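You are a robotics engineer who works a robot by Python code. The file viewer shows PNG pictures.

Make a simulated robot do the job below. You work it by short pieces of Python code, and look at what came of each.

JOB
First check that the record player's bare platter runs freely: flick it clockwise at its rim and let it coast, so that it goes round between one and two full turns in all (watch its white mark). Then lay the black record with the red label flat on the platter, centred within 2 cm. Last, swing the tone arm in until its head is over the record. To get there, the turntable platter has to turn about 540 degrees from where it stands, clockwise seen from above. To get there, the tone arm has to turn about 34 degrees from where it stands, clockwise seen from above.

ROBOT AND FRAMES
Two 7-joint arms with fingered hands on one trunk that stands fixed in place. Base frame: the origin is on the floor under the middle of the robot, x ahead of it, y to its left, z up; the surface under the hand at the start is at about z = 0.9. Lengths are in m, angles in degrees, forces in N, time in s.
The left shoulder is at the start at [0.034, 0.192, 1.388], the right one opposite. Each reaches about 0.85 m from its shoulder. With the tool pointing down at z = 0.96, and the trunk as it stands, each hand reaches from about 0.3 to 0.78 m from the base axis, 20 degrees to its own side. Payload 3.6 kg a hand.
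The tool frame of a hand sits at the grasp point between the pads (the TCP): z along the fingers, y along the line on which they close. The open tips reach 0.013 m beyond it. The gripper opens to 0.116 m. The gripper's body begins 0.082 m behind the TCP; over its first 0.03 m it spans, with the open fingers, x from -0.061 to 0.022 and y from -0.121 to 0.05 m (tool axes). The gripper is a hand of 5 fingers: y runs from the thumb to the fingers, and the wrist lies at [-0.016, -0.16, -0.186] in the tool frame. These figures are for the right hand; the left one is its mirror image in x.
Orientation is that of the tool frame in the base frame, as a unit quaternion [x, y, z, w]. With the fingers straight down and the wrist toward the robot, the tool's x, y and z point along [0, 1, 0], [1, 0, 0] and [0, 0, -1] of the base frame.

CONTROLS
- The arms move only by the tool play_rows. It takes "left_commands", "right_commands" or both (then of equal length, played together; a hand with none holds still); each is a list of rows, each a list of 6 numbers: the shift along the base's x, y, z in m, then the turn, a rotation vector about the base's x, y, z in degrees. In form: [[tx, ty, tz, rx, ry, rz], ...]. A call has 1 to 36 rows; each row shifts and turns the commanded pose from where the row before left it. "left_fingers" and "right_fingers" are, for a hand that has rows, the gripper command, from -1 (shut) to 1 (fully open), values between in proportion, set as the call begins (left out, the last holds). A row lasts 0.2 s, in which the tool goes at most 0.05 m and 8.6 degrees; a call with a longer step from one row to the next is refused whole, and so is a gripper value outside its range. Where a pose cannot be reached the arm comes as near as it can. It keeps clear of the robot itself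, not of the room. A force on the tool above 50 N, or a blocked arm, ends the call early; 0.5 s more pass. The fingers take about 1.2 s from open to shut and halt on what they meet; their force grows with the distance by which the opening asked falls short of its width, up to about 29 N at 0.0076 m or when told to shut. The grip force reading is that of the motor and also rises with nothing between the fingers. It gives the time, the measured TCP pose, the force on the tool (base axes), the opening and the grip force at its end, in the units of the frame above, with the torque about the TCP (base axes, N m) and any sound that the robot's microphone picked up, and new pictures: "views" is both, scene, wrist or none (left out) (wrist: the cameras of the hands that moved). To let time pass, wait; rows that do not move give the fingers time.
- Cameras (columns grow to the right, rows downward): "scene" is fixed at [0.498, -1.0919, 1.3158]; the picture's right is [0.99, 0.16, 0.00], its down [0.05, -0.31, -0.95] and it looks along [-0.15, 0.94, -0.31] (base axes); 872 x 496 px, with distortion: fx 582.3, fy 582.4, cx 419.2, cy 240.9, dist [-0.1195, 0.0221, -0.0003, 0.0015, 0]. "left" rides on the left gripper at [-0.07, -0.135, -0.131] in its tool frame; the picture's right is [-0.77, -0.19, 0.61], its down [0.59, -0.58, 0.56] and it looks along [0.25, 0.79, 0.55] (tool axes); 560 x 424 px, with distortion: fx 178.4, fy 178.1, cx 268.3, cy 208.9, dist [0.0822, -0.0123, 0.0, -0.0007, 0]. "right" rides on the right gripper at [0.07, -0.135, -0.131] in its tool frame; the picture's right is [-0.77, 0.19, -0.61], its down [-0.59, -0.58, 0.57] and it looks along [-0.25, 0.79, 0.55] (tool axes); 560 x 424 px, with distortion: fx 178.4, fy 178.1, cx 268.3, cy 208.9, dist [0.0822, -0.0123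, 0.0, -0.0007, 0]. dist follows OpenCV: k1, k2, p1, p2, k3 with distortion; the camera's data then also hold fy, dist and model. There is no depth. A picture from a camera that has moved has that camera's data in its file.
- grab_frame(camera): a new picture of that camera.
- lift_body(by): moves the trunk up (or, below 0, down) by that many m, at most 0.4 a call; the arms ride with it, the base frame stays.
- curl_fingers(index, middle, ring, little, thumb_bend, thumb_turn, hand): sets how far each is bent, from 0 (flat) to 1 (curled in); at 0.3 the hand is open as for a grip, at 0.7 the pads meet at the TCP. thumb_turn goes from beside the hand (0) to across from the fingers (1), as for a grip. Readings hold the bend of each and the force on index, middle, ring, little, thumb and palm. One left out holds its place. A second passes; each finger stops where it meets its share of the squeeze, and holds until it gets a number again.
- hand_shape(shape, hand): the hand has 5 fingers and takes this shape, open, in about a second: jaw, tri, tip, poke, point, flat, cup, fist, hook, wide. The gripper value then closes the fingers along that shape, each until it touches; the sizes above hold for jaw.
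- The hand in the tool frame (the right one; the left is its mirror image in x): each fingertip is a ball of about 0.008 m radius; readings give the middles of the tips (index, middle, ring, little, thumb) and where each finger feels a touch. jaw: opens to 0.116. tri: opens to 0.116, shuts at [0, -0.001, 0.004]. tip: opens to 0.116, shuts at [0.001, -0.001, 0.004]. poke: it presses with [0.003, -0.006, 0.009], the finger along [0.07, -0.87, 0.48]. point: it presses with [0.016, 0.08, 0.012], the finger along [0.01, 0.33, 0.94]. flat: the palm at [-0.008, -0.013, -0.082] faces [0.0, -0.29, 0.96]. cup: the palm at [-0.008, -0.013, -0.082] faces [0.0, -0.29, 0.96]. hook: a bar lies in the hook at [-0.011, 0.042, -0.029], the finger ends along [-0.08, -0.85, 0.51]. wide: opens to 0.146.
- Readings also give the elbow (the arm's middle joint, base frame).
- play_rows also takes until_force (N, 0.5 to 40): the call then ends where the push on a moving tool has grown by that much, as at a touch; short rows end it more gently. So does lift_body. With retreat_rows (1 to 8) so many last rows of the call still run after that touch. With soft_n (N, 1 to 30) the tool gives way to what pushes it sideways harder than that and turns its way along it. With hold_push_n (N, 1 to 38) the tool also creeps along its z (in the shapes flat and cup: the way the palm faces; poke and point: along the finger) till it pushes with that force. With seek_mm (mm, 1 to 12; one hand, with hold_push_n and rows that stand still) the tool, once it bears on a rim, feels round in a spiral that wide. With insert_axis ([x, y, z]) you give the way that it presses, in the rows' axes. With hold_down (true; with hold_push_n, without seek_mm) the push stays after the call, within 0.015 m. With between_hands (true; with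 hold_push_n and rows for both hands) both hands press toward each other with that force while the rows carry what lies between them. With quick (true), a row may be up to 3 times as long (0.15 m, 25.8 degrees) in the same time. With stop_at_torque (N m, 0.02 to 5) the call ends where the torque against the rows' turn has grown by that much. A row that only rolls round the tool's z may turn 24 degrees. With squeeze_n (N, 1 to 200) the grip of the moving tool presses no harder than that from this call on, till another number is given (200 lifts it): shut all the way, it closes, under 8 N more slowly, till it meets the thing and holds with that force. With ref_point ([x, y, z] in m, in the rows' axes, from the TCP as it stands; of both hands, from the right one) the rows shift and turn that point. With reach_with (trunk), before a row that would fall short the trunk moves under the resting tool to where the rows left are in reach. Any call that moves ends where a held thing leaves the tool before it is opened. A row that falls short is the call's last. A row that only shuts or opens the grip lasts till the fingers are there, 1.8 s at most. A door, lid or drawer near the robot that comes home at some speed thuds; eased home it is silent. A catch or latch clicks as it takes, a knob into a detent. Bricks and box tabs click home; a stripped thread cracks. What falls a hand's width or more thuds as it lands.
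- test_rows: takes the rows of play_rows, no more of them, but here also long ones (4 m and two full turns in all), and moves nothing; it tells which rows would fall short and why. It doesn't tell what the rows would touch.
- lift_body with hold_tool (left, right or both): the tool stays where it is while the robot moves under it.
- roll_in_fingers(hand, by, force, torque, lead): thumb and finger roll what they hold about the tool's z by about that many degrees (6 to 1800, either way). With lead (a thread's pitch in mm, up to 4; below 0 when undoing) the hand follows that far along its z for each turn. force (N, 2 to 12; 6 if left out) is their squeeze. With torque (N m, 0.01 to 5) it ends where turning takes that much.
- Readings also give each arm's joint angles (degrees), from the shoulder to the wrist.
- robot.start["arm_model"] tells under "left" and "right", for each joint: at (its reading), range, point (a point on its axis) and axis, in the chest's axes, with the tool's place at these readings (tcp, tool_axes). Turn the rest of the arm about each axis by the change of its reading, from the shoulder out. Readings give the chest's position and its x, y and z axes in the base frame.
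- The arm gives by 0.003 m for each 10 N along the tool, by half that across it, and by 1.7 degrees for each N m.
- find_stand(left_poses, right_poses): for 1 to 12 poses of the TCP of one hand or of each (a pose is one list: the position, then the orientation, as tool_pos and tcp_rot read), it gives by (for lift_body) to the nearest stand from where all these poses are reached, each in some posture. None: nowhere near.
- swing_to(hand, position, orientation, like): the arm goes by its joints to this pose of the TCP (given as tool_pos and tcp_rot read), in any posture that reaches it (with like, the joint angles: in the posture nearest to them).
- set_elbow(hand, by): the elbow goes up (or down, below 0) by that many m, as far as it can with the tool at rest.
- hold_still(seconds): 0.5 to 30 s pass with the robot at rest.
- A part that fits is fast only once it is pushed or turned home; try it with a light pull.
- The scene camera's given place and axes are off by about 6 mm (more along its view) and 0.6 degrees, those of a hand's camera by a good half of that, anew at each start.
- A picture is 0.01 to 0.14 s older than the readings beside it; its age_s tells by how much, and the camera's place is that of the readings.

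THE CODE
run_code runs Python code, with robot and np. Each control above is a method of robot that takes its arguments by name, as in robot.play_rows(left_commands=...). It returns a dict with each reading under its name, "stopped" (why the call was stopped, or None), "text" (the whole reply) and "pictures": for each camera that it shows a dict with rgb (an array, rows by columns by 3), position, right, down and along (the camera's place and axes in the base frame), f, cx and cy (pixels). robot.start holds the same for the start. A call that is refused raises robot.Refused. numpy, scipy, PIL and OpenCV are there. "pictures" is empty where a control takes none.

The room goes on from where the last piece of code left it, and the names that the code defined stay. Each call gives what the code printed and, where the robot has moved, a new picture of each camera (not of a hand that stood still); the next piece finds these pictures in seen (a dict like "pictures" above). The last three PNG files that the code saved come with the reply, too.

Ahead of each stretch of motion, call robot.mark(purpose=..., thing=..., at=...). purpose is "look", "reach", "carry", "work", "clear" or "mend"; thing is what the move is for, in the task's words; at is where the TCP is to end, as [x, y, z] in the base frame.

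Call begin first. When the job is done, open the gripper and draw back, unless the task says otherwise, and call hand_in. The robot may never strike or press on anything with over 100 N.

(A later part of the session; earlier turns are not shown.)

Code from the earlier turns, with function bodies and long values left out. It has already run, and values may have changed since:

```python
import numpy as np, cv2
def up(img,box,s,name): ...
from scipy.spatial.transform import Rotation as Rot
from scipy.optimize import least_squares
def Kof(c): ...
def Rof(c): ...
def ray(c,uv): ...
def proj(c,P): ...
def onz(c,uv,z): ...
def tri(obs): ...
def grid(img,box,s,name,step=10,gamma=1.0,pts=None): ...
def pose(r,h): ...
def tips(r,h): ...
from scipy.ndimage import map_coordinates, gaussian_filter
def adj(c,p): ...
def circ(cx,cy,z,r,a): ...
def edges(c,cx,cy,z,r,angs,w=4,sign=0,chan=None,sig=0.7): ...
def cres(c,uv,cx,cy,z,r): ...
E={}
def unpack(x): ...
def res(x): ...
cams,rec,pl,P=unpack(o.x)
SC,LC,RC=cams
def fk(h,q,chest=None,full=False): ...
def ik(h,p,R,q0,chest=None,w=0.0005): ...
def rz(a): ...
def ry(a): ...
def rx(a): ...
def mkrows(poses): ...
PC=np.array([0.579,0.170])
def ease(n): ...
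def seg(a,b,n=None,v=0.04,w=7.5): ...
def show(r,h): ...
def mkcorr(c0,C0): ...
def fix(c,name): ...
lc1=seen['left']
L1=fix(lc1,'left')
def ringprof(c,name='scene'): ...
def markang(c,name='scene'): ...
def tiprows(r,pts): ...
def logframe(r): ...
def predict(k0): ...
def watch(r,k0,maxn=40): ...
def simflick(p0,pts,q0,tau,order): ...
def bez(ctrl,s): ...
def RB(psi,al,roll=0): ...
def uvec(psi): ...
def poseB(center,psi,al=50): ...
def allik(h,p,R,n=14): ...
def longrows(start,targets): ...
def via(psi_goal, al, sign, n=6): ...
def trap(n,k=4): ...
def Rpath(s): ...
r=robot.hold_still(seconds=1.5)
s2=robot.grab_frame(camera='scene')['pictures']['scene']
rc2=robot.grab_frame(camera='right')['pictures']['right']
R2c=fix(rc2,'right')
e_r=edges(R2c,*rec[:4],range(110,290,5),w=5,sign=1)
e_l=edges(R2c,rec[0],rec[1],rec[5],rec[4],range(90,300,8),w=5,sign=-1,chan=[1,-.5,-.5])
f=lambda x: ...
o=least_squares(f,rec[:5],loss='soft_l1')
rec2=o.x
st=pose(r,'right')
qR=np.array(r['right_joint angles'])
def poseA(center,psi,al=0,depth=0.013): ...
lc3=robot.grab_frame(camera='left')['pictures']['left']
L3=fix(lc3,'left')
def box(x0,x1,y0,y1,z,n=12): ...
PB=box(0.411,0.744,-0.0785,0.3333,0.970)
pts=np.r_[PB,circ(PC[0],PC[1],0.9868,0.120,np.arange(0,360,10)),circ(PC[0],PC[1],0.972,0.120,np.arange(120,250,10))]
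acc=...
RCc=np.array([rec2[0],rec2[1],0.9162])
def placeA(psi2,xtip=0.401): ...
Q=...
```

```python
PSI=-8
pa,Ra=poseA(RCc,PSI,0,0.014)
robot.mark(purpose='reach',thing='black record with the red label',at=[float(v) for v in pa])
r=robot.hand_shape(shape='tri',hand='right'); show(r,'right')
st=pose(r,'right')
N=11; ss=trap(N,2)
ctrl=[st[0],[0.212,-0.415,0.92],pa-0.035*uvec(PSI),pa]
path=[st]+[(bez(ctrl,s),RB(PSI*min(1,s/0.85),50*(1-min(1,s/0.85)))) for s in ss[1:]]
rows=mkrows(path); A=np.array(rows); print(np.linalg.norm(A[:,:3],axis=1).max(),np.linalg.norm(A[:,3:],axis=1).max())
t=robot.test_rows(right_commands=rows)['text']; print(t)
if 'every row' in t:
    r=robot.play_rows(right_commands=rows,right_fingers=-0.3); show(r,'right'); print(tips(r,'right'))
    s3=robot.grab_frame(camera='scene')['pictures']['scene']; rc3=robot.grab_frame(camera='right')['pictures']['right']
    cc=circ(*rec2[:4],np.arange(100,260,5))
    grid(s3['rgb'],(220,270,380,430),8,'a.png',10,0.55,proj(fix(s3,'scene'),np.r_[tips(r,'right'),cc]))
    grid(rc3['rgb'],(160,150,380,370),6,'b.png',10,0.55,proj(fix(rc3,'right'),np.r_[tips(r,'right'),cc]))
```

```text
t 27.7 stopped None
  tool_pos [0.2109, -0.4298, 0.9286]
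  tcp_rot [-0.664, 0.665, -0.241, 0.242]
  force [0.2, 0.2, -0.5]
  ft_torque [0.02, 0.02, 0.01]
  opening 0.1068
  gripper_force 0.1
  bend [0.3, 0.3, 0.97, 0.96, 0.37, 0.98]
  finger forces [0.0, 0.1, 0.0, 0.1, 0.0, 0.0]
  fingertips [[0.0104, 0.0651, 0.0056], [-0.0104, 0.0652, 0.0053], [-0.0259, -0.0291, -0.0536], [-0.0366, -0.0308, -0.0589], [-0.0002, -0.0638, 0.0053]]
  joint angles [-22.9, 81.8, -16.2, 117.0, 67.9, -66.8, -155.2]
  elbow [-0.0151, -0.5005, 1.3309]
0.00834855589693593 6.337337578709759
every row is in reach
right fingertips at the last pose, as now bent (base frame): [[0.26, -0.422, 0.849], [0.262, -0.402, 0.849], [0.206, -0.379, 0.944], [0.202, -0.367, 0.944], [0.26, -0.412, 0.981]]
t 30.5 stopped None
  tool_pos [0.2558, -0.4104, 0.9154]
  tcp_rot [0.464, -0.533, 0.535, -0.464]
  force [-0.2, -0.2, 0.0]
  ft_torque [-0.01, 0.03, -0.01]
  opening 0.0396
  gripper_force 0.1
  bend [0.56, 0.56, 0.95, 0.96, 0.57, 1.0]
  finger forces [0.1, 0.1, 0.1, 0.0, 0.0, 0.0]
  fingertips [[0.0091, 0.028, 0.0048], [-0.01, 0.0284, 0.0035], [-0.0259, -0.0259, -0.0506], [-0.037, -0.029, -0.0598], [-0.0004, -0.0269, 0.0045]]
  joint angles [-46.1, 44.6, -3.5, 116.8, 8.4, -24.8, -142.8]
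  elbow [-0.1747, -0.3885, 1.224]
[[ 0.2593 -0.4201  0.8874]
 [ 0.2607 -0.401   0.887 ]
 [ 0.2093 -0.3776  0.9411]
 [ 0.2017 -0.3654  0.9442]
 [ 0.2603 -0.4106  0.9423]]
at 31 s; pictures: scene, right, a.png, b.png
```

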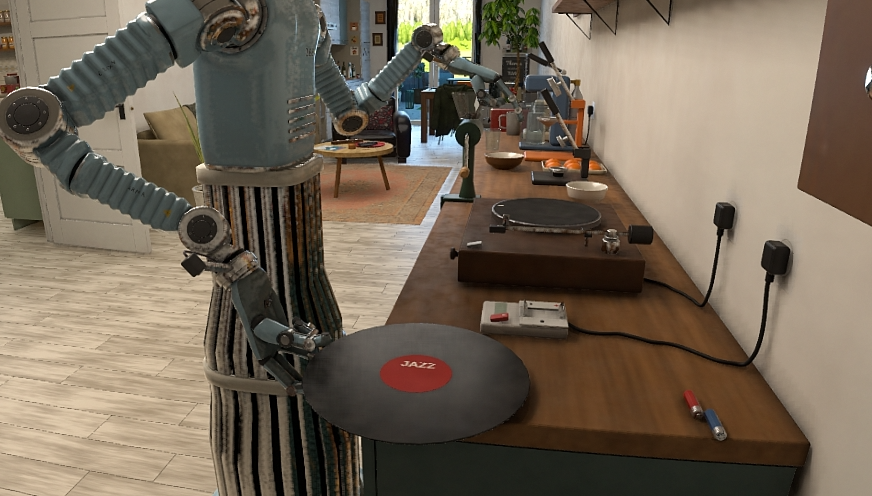

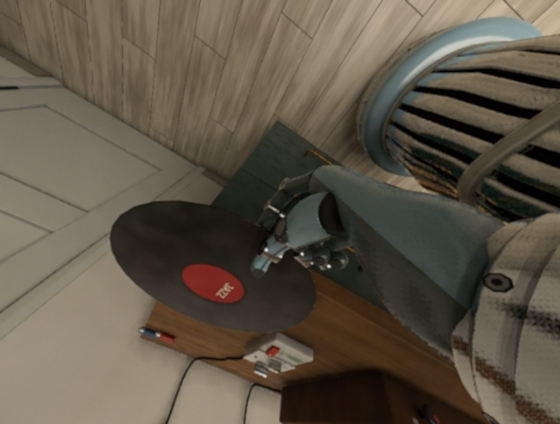

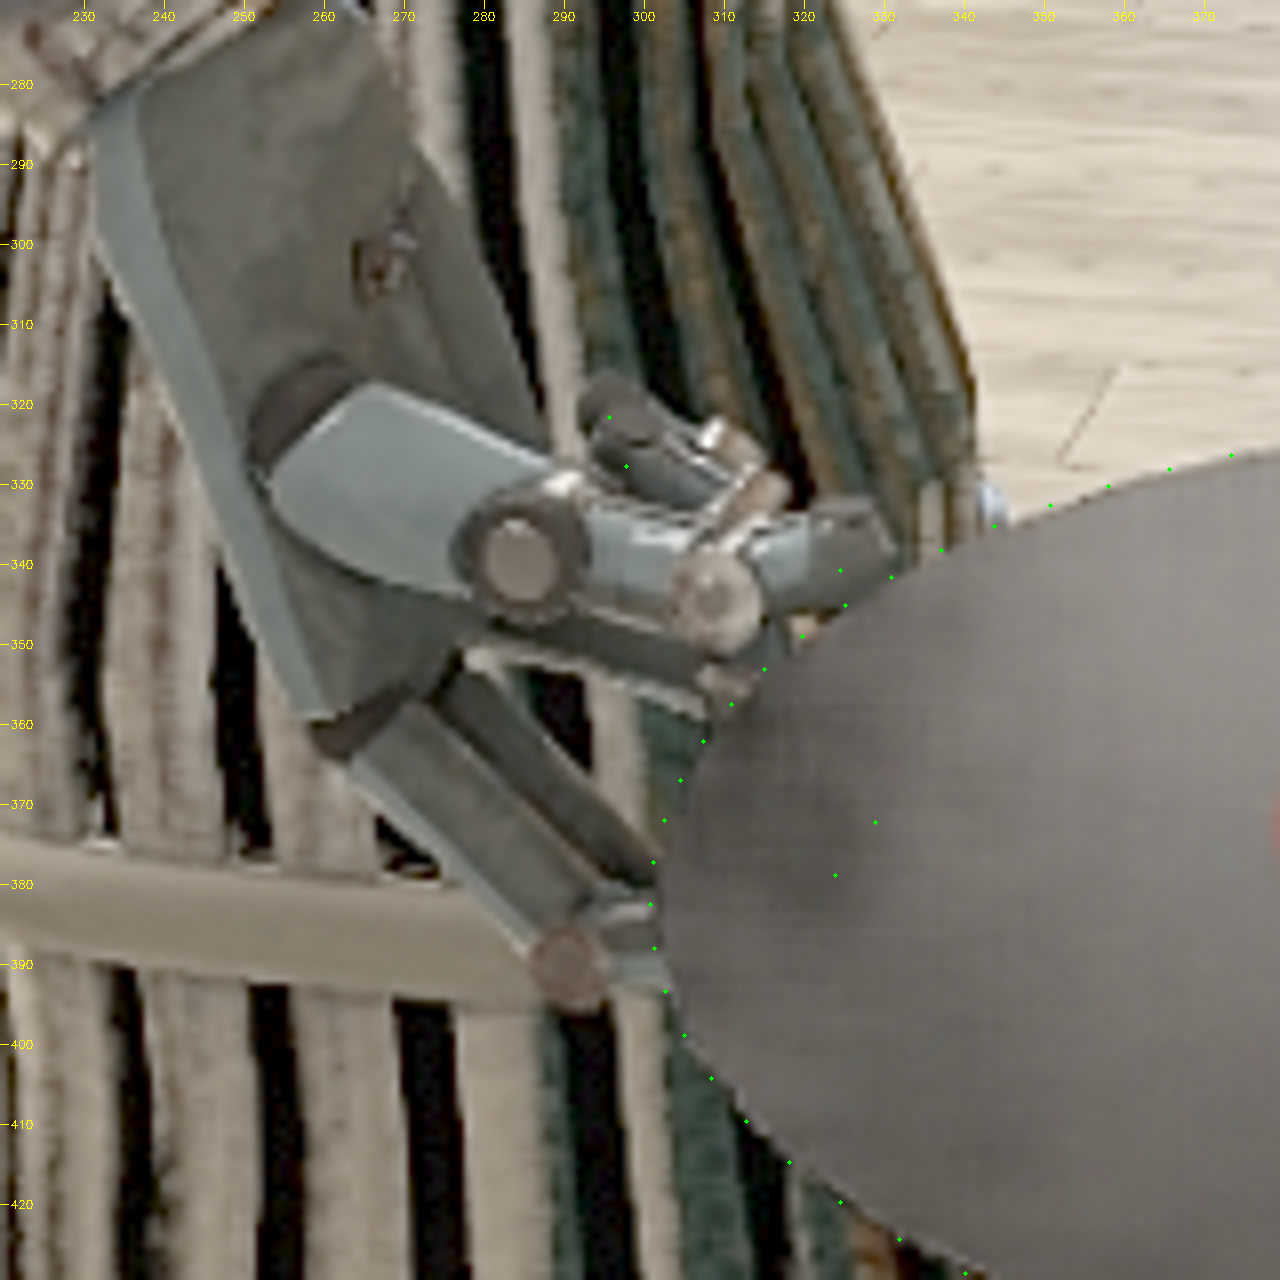

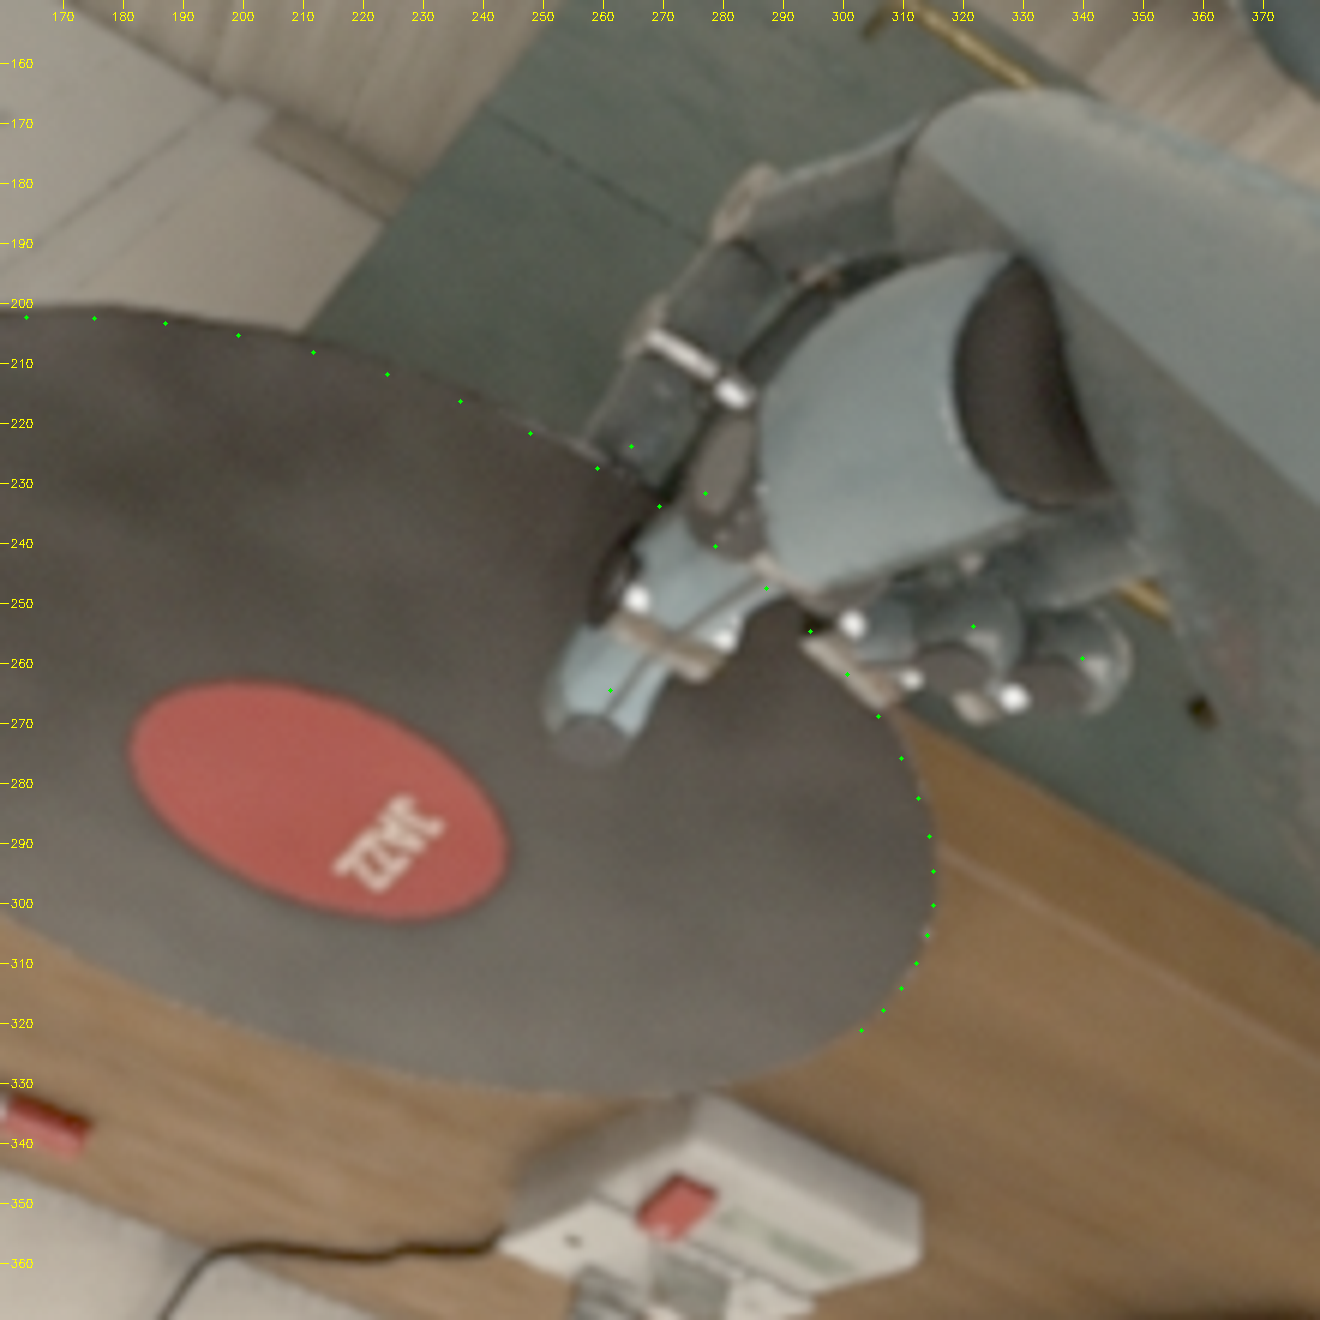

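```python
r=robot.play_rows(right_commands=[[0,0,0,0,0,0]],right_fingers=-1); print(r['text'][r['text'].find('right_tool_pos'):]); print(r['stopped'])
def fitrec(views,x0,show=True):
    # x: centre xyz, tilt about x, tilt about y (deg). Uses label edge (colour) and outer edge
    def c3(x,rad,a):
        R=Rot.from_euler('xy',x[3:5],degrees=True); a=np.radians(np.array(a,float))
        return x[:3]+R.apply(np.c_[rad*np.cos(a),rad*np.sin(a),0*a])
    def find(c,x,rad,angs,w,sign,chan):
        img=c['rgb'].astype(float); g=gaussian_filter(img.mean(2) if chan is None else img@np.array(chan,float),0.7); out=[]
        for a in angs:
            u=proj(c,c3(x,rad,[a-.5,a,a+.5])); t=u[2]-u[0]; n=np.array([t[1],-t[0]]); n/=np.linalg.norm(n)
            if (proj(c,c3(x,rad*1.02,[a]))[0]-u[1])@n<0:n=-n
            s=np.arange(-w,w+.01,.1); q=u[1]+s[:,None]*n
            if q.min()<1 or q[:,0].max()>g.shape[1]-2 or q[:,1].max()>g.shape[0]-2: continue
            d=np.gradient(map_coordinates(g,[q[:,1],q[:,0]],order=3)); d=np.abs(d) if sign==0 else d*sign; i=d.argmax()
            if 2<i<len(s)-3 and d[i]>(0.6 if chan is not None else 0.2): out.append((a,q[i],n))
        return out
    x=np.array(x0,float)
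    for w in (12,6,3,2):
        obs=[]
        for c in views:
            obs+=[(c,0.0477,find(c,x,0.0477,range(0,360,10),w,-1,[1,-.5,-.5]))]
            if w<=6: obs+=[(c,0.149,find(c,x,0.149,range(0,360,6),w,0,None))]
        def f(x):
            out=[]
            for c,rad,L in obs:
                if not L: continue
                u=proj(c,c3(x,rad,[l[0] for l in L])); out+=list(((u-np.array([l[1] for l in L]))*np.array([l[2] for l in L])).sum(1))
            return np.r_[out,(x-x0)*[20,20,20,0.05,0.05]]
        o=least_squares(f,x,loss='cauchy',f_scale=0.5,x_scale=[.001,.001,.001,1,1]); x=o.x
    print('record',x,'n',len(o.fun),'med',np.median(np.abs(o.fun)).round(2))
    return x,np.r_[c3(x,0.149,np.arange(0,360,6)),c3(x,0.0477,np.arange(0,360,15))]
def G(name): return fix(robot.grab_frame(camera=name)['pictures'][name],name)
s4,rc4=G('scene'),G('right')
xr,cc=fitrec([s4,rc4],np.r_[rec2[:3],0,0])
grid(s4['rgb'],(220,270,560,460),4,'a.png',10,0.55,proj(s4,np.r_[tips(r,'right'),cc]))
grid(rc4['rgb'],(90,150,380,370),5,'b.png',10,0.55,proj(rc4,np.r_[tips(r,'right'),cc]))
```

```text
right_tool_pos: [0.2556, -0.4104, 0.9151]
right_tcp_rot: [0.464, -0.533, 0.534, -0.464]
right_force: [0.1, 0.2, 0.5]
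right_mean force: [0.01, -0.11, 0.11]
right_ft_torque: [0.06, 0.06, 0.03]
right_opening: 0.0
right_gripper_force: 28.9
right_shape: tri
right_bend: [0.71, 0.71, 0.96, 0.98, 0.69, 1.0]
right_finger forces: [11.1, 10.2, 0.0, 0.0, 20.3, 0.0]
right_fingertips: [[0.0095, 0.0067, 0.0043], [-0.0086, 0.0059, 0.0039], [-0.0248, -0.0271, -0.0537], [-0.0376, -0.028, -0.0629], [0.0, -0.0069, 0.0018]]
right_touch: [[0.0094, 0.0012, 0.0045], [-0.0069, 0.0015, 0.0068], -, -, [0.0005, -0.0006, 0.0021]]
right_joint angles: [-46.1, 44.6, -3.5, 116.8, 8.5, -24.8, -142.7]
right_elbow: [-0.1747, -0.3885, 1.224]
right joints allow a turn about the tool's z of: [100.0, -130.0]
trunk travel left (down, up): [-0.574, 0.188]
chest position: [0.0039, 0.0008, 1.3804]
chest axes: [[0.9999, 0.0, -0.0117], [0.0, 1.0, 0.0], [0.0117, 0.0, 0.9999]]
None
record [ 0.3888 -0.4286  0.9174 -0.2411  0.4597] n 181 med 0.38
at 33 s; pictures: scene, right, a.png, b.png
```

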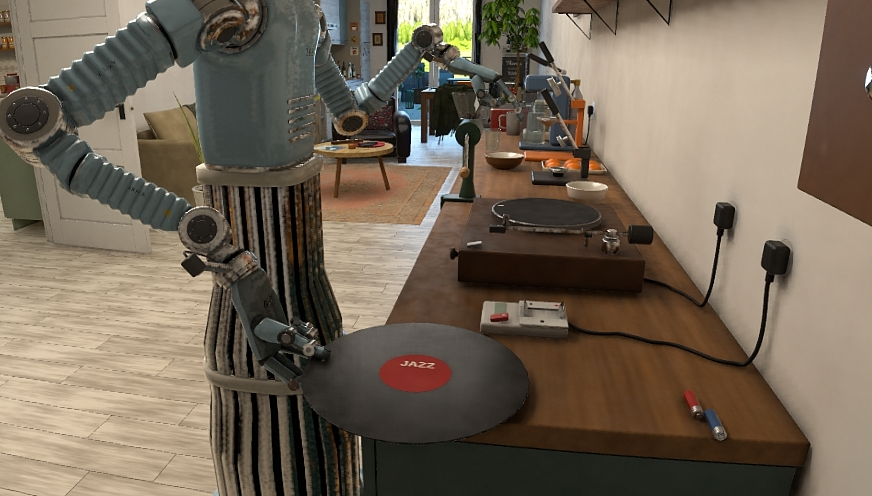

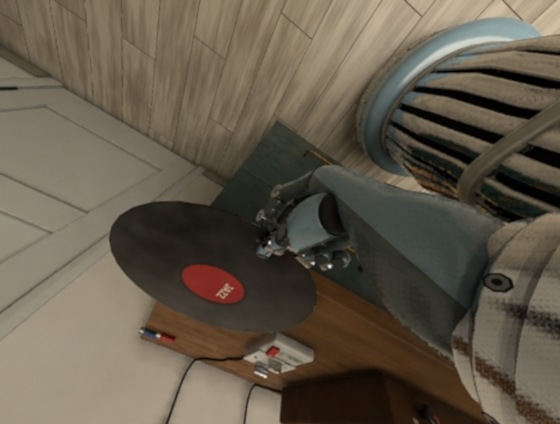

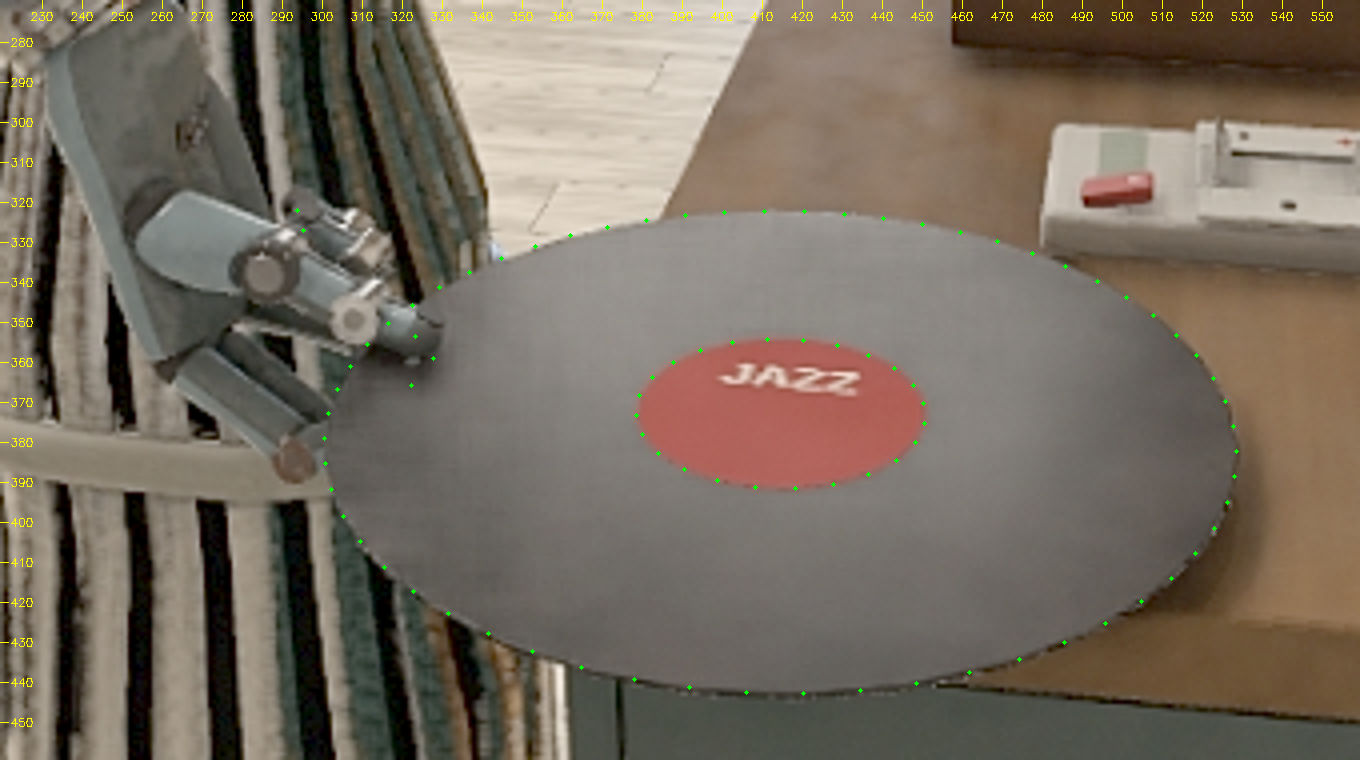

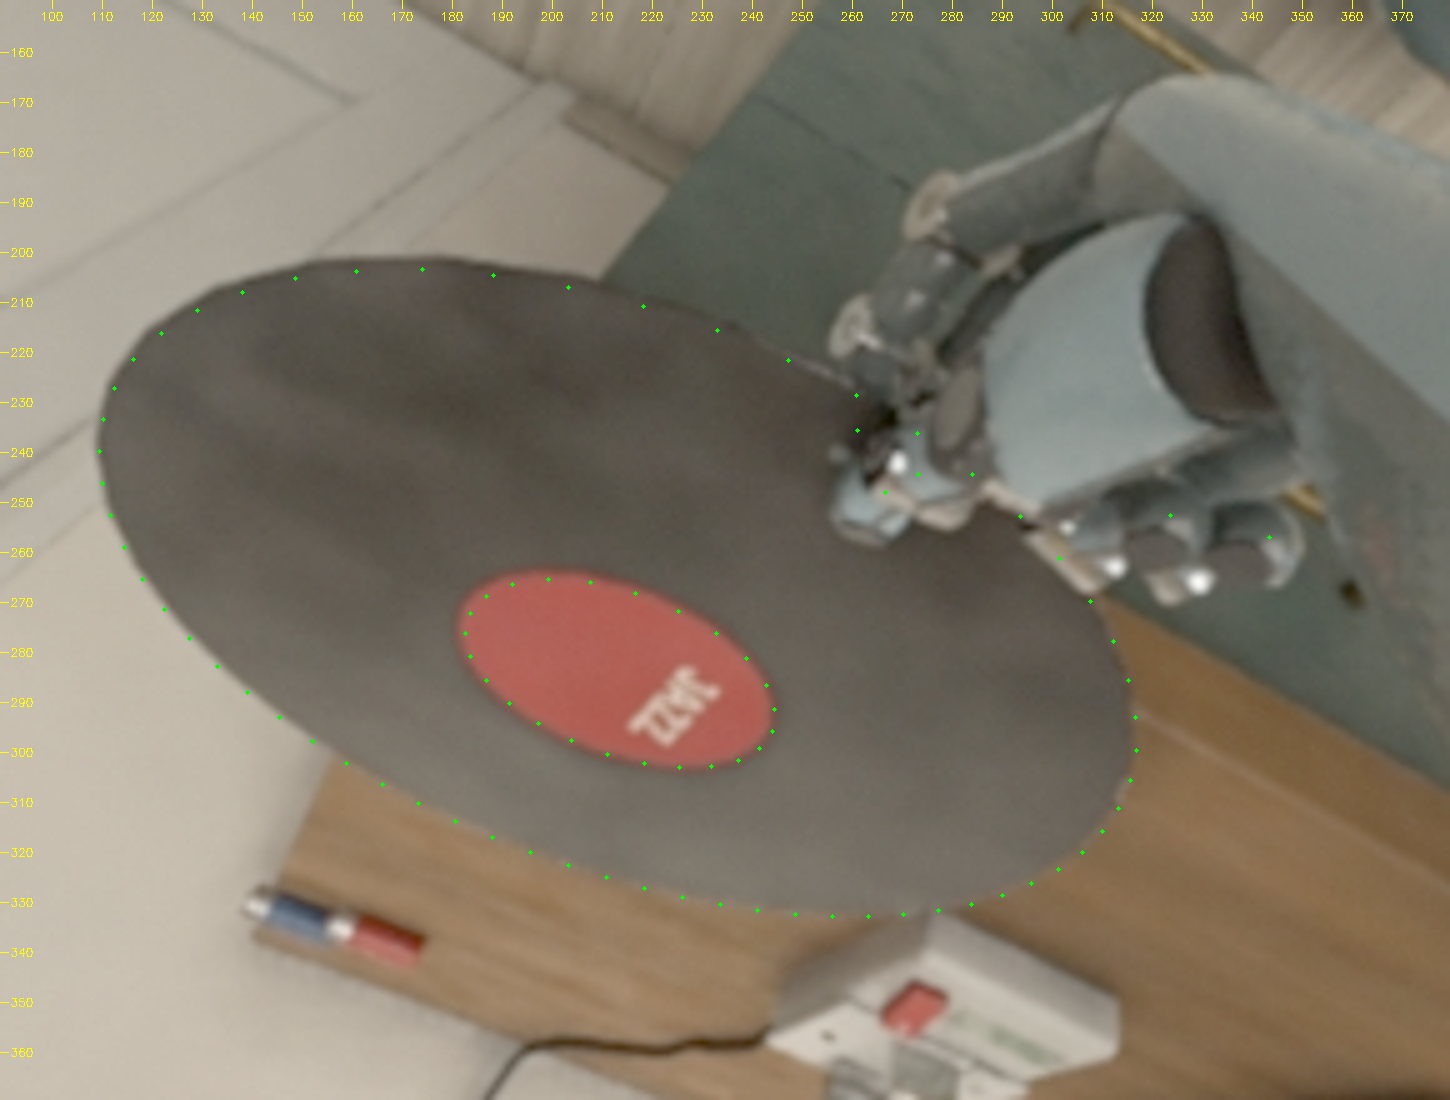

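```python
st=pose(r,'right')
s_,(p2,R2)=placeA(8)
robot.mark(purpose='carry',thing='black record with the red label',at=[float(v) for v in p2])
rows=mkrows(seg(st,(st[0]+[0.004,0,0.045],st[1]),7))
r=robot.play_rows(right_commands=rows); print(r['stopped']); print(r['text'][r['text'].find('right_tool_pos'):r['text'].find('trunk travel')])
s5,rc5=G('scene'),G('right')
xr5,cc=fitrec([s5,rc5],np.r_[xr[:3]+[0.003,0,0.028],0,7])
grid(s5['rgb'],(220,240,560,460),4,'a.png',10,0.55,proj(s5,np.r_[tips(r,'right'),cc]))
grid(rc5['rgb'],(90,150,380,370),5,'b.png',10,0.55,proj(rc5,np.r_[tips(r,'right'),cc]))
```

```text
None
right_tool_pos: [0.2592, -0.4114, 0.9603]
right_tcp_rot: [-0.465, 0.534, -0.533, 0.463]
right_force: [-0.3, 0.5, 0.0]
right_ft_torque: [0.01, 0.18, -0.01]
right_opening: 0.0015
right_gripper_force: 29.6
right_shape: tri
right_bend: [0.71, 0.7, 1.0, 1.0, 0.69, 1.0]
right_finger forces: [12.1, 13.7, 0.1, 0.1, 24.5, 0.0]
right_fingertips: [[0.0082, 0.0053, 0.0034], [-0.0101, 0.0075, 0.0033], [-0.0268, -0.025, -0.0648], [-0.0385, -0.0269, -0.0721], [-0.0017, -0.0069, 0.0019]]
right_touch: [[0.0091, 0.0006, 0.0063], [-0.0092, 0.0021, 0.0087], -, -, [-0.0009, -0.0024, 0.0015]]
right_joint angles: [-49.8, 49.6, 0.4, 125.2, 11.2, -30.0, -139.7]
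right_elbow: [-0.1768, -0.408, 1.2568]
right joints allow a turn about the tool's z of: [120.0, -160.0]

record [ 0.3913 -0.4291  0.9445 -1.1686  8.1684] n 169 med 0.29
at 34 s; pictures: scene, right, a.png, b.png
```

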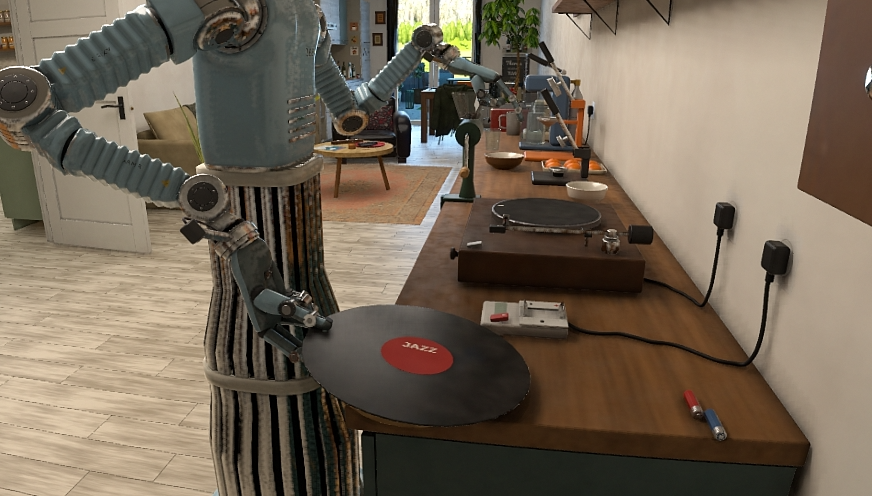

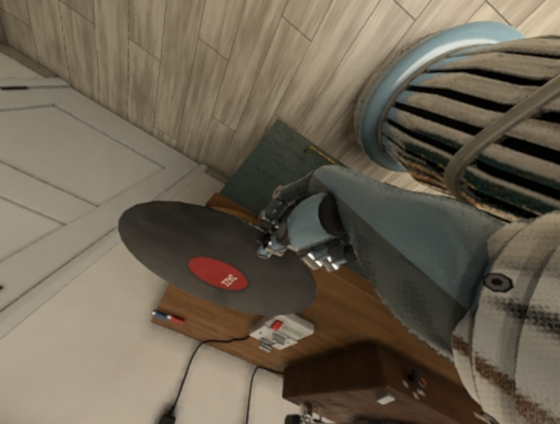

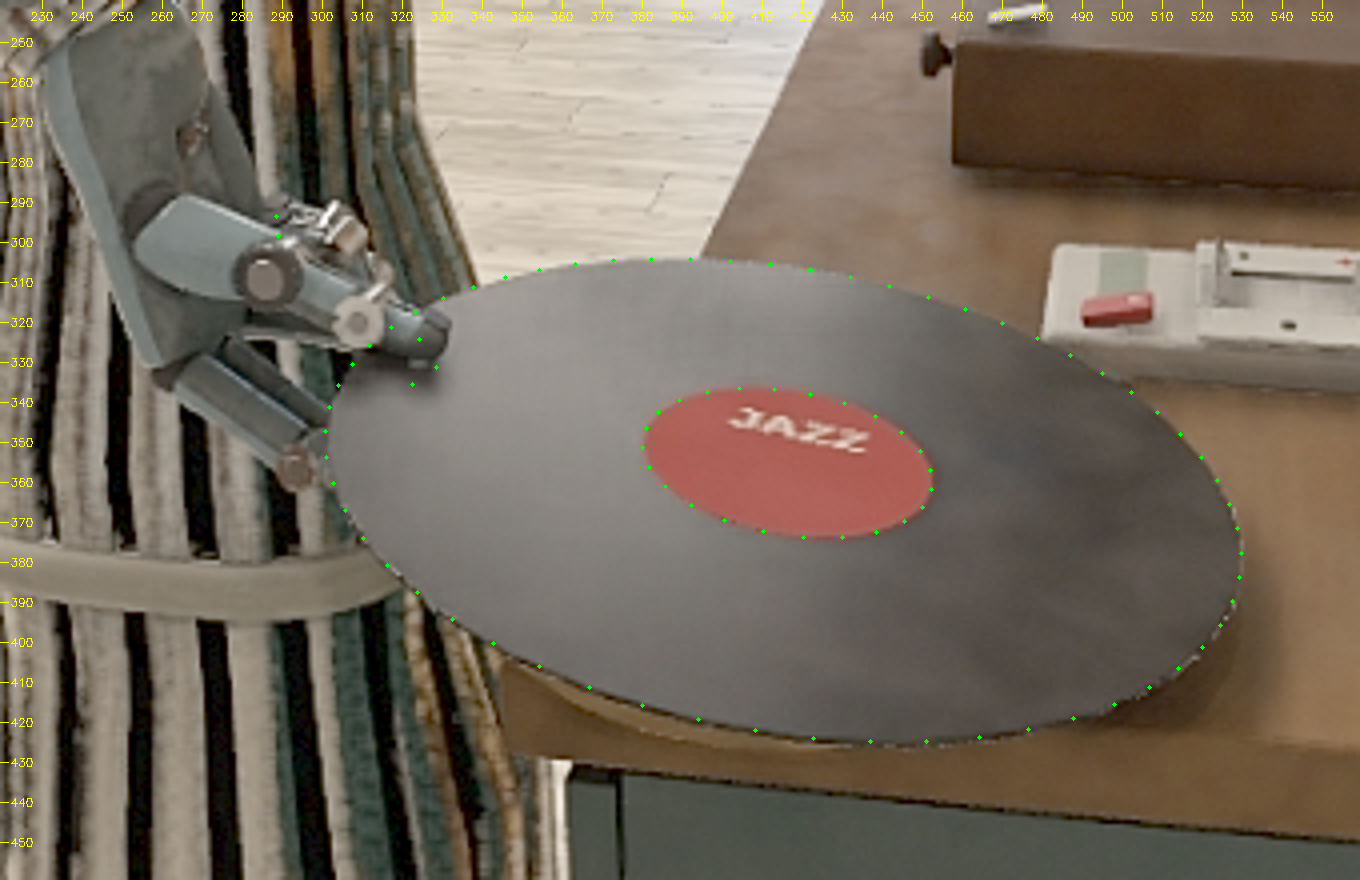

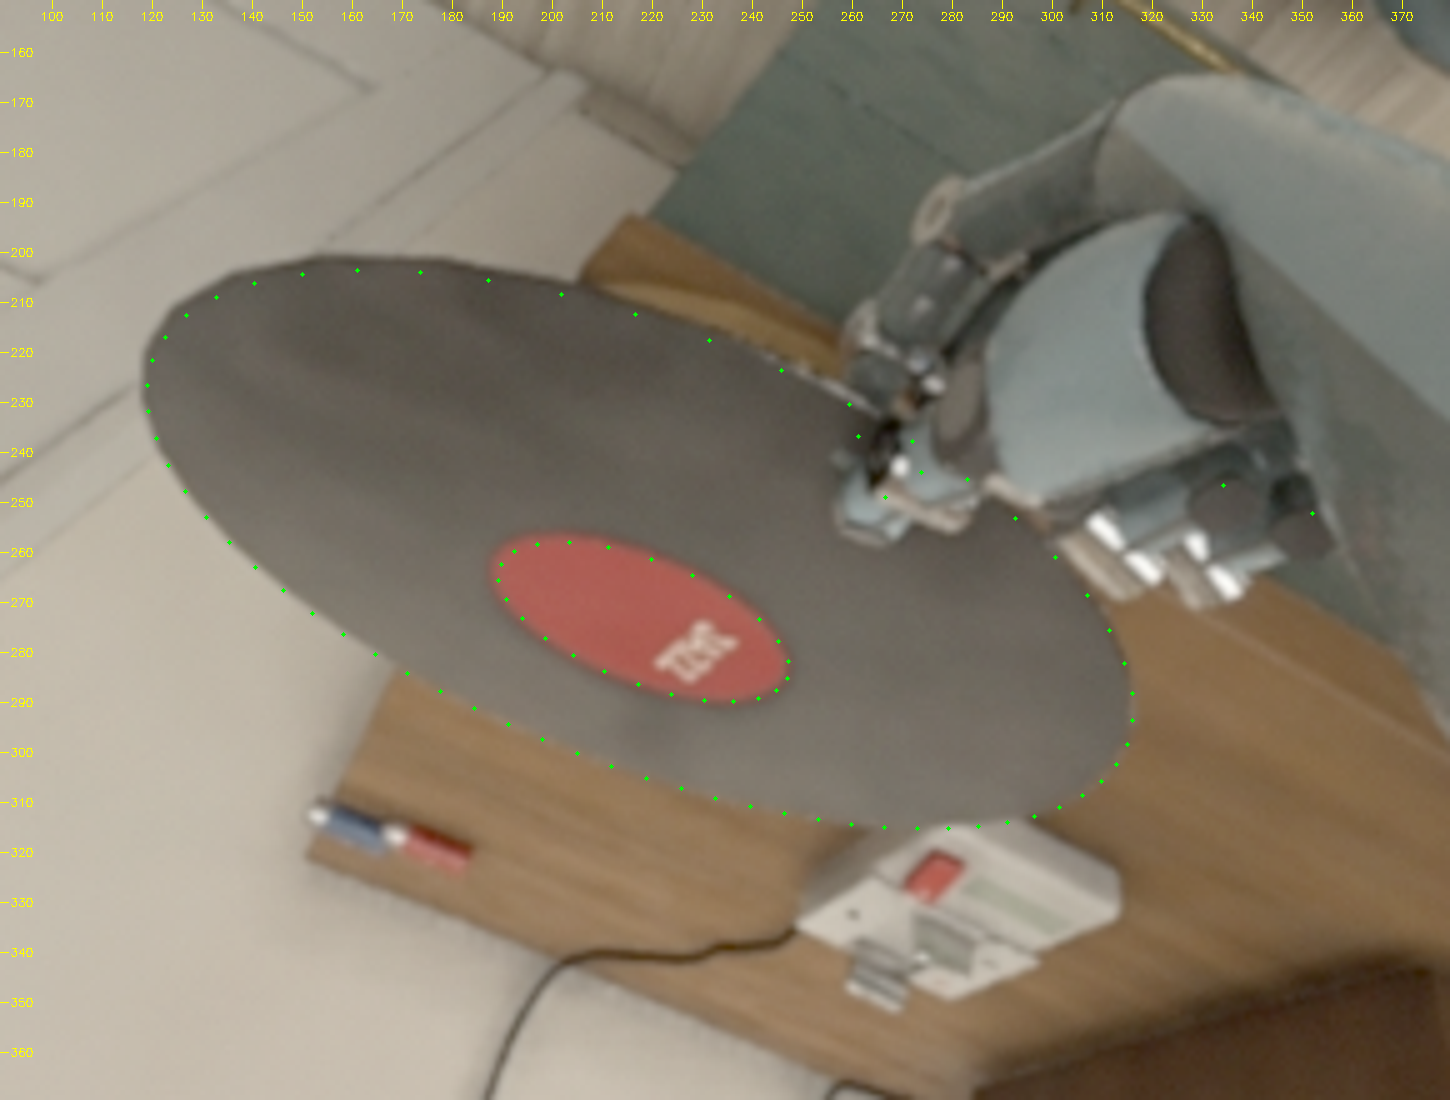

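```python
from scipy.interpolate import CubicSpline
r=robot.hold_still(seconds=1.0); print(r['right_mean force'],r['right_ft_torque'],r['right_finger forces'],r['right_touch'])
s5,rc5=G('scene'),G('right')
xr6,cc=fitrec([s5,rc5],xr5)
st=pose(r,'right')
def recintool(x,ps):
    p,R=ps; Rr=Rot.from_euler('xy',x[3:5],degrees=True)
    return R.inv().apply(x[:3]-p),R.inv().apply(Rr.apply([0,0,1]))
ct,nt=recintool(xr6,st); print(ct,nt)
PS2=8
s_,(p2,R2)=placeA(PS2); print(s_,p2)
W=np.array([st[0],[0.295,-0.40,1.012],[0.385,-0.35,1.07],[0.452,-0.25,1.10],[0.465,-0.10,1.108],[0.44,0.04,1.095],p2+[0.003,0,0.05]])
Wpsi=[-8,-8,-6,-2,2,6,8]; Wal=[0,-3,-5,-5,-5,-5,-3]
d=np.r_[0,np.cumsum(np.linalg.norm(np.diff(W,axis=0),axis=1))]; print(d[-1])
cs=CubicSpline(d,np.c_[W,Wpsi,Wal],bc_type='natural')
N=26; V=cs(trap(N,5)*d[-1])
path=[st]+[(v[:3],RB(v[3],v[4])) for v in V[1:]]
rowsC=mkrows(path); A=np.array(rowsC); print(np.linalg.norm(A[:,:3],axis=1).max(),np.linalg.norm(A[:,3:],axis=1).max())
obst=np.r_[np.c_[np.linspace(0.46,0.76,31),np.full(31,-0.04),np.full(31,1.012)],[[0.4934,-0.041,1.033],[0.74,-0.04,1.027],[0.76,-0.04,1.027]]]
for droop in (8,16):
    m=[]
    for p,R in path:
        Rr=R*Rot.from_euler('x',-droop,degrees=True); c=p+Rr.apply([0,0,0.133]); n=Rr.apply([0,-1,0])
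        dd=obst-c; h=dd@n; rad=np.linalg.norm(dd-h[:,None]*n,axis=1); m.append(np.min(np.hypot(np.clip(rad-0.149,0,None),np.clip(-h,0,None))))
    print(droop,np.round(m,3), c)
print(robot.test_rows(right_commands=rowsC)['text'])
```

```text
[0.15, 0.09, -1.44] [0.03, 0.19, 0.04] [12.1, 13.7, 0.0, 0.1, 24.7, 0.0] [[0.0093, 0.0012, 0.0058], [-0.0091, 0.0017, 0.0087], None, None, [-0.0015, -0.0021, 0.002]]
record [ 0.3914 -0.4288  0.9448 -1.2956  7.9112] n 171 med 0.27
[-0.0011  0.0147  0.1333] [-0.0399 -0.9909  0.1283]
0.05015471625533788 [0.3947 0.1441 0.989 ]
0.7253303291501607
0.03464260760636004 1.1372620756935534
8 [0.247 0.246 0.243 0.239 0.232 0.222 0.207 0.19  0.171 0.151 0.131 0.111 0.093 0.079 0.073 0.068 0.067 0.067 0.066 0.066 0.06  0.048 0.036 0.037
 0.045 0.053 0.056] [0.5289 0.1625 1.0274]
16 [0.247 0.246 0.243 0.239 0.232 0.221 0.207 0.188 0.168 0.147 0.122 0.097 0.075 0.06  0.051 0.036 0.029 0.028 0.029 0.036 0.037 0.031 0.027 0.03
 0.04  0.048 0.053] [0.526  0.1621 1.0091]
every row is in reach
right fingertips at the last pose, as now bent (base frame): [[0.404, 0.137, 1.034], [0.401, 0.155, 1.032], [0.329, 0.161, 1.06], [0.32, 0.172, 1.062], [0.4, 0.145, 1.046]]
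at 35 s; pictures: scene, right
```

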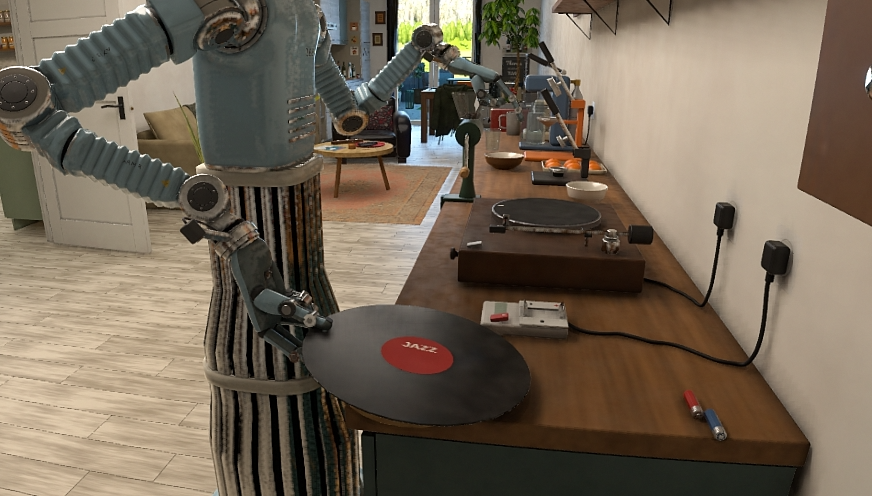

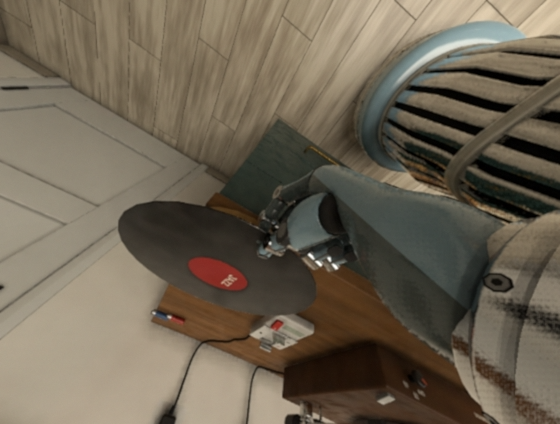

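```python
r=robot.play_rows(right_commands=rowsC); print(r['stopped']); print(r['text'][r['text'].find('right_tool_pos'):r['text'].find('trunk travel')])
def recfromtool(ps,ct,nt):
    p,R=ps; n=R.apply(nt); return np.r_[p+R.apply(ct),np.degrees(np.arcsin(-n[1])),np.degrees(np.arctan2(n[0],n[2]))]
s6,rc6,lc6=G('scene'),G('right'),G('left')
x0=recfromtool(pose(r,'right'),ct,nt); print(x0)
xr7,cc=fitrec([s6,rc6,lc6],x0); print(recintool(xr7,pose(r,'right')))
ov=np.r_[tips(r,'right'),cc,PB]
grid(s6['rgb'],(390,120,670,300),5,'a.png',10,0.55,proj(s6,ov))
grid(rc6['rgb'],(60,120,400,400),4,'b.png',20,0.55,proj(rc6,ov))
grid(lc6['rgb'],(280,40,560,340),4,'c.png',20,0.55,proj(lc6,ov))
```

```text
None
right_tool_pos: [0.3984, 0.1445, 1.0387]
right_tcp_rot: [-0.516, 0.449, -0.479, 0.55]
right_force: [0.1, 0.8, -1.0]
right_ft_torque: [-0.03, 0.18, 0.01]
right_opening: 0.0
right_gripper_force: 29.2
right_shape: tri
right_bend: [0.71, 0.7, 1.0, 1.0, 0.69, 1.0]
right_finger forces: [12.7, 12.6, 0.0, 0.0, 23.8, 0.0]
right_fingertips: [[0.01, 0.0049, 0.0045], [-0.0101, 0.0066, 0.0037], [-0.0268, -0.025, -0.0648], [-0.0385, -0.0269, -0.0721], [-0.0017, -0.0069, 0.0019]]
right_touch: [[0.011, 0.0003, 0.0076], [-0.0125, 0.0016, 0.0094], -, -, [-0.001, -0.0018, 0.0026]]
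right_joint angles: [27.4, -2.0, -69.4, 103.9, -19.1, -96.8, -113.6]
right_elbow: [0.1722, -0.1448, 1.1061]
right joints allow a turn about the tool's z of: [140.0, -20.0]

[ 0.531   0.164   1.0326 -2.7981  3.3519]
record [ 0.531   0.1623  1.0324 -3.9244  3.3036] n 250 med 0.33
(array([0.0006, 0.0149, 0.1331]), array([-0.0594, -0.9897,  0.1301]))
at 41 s; pictures: scene, right, a.png, b.png, c.png
```

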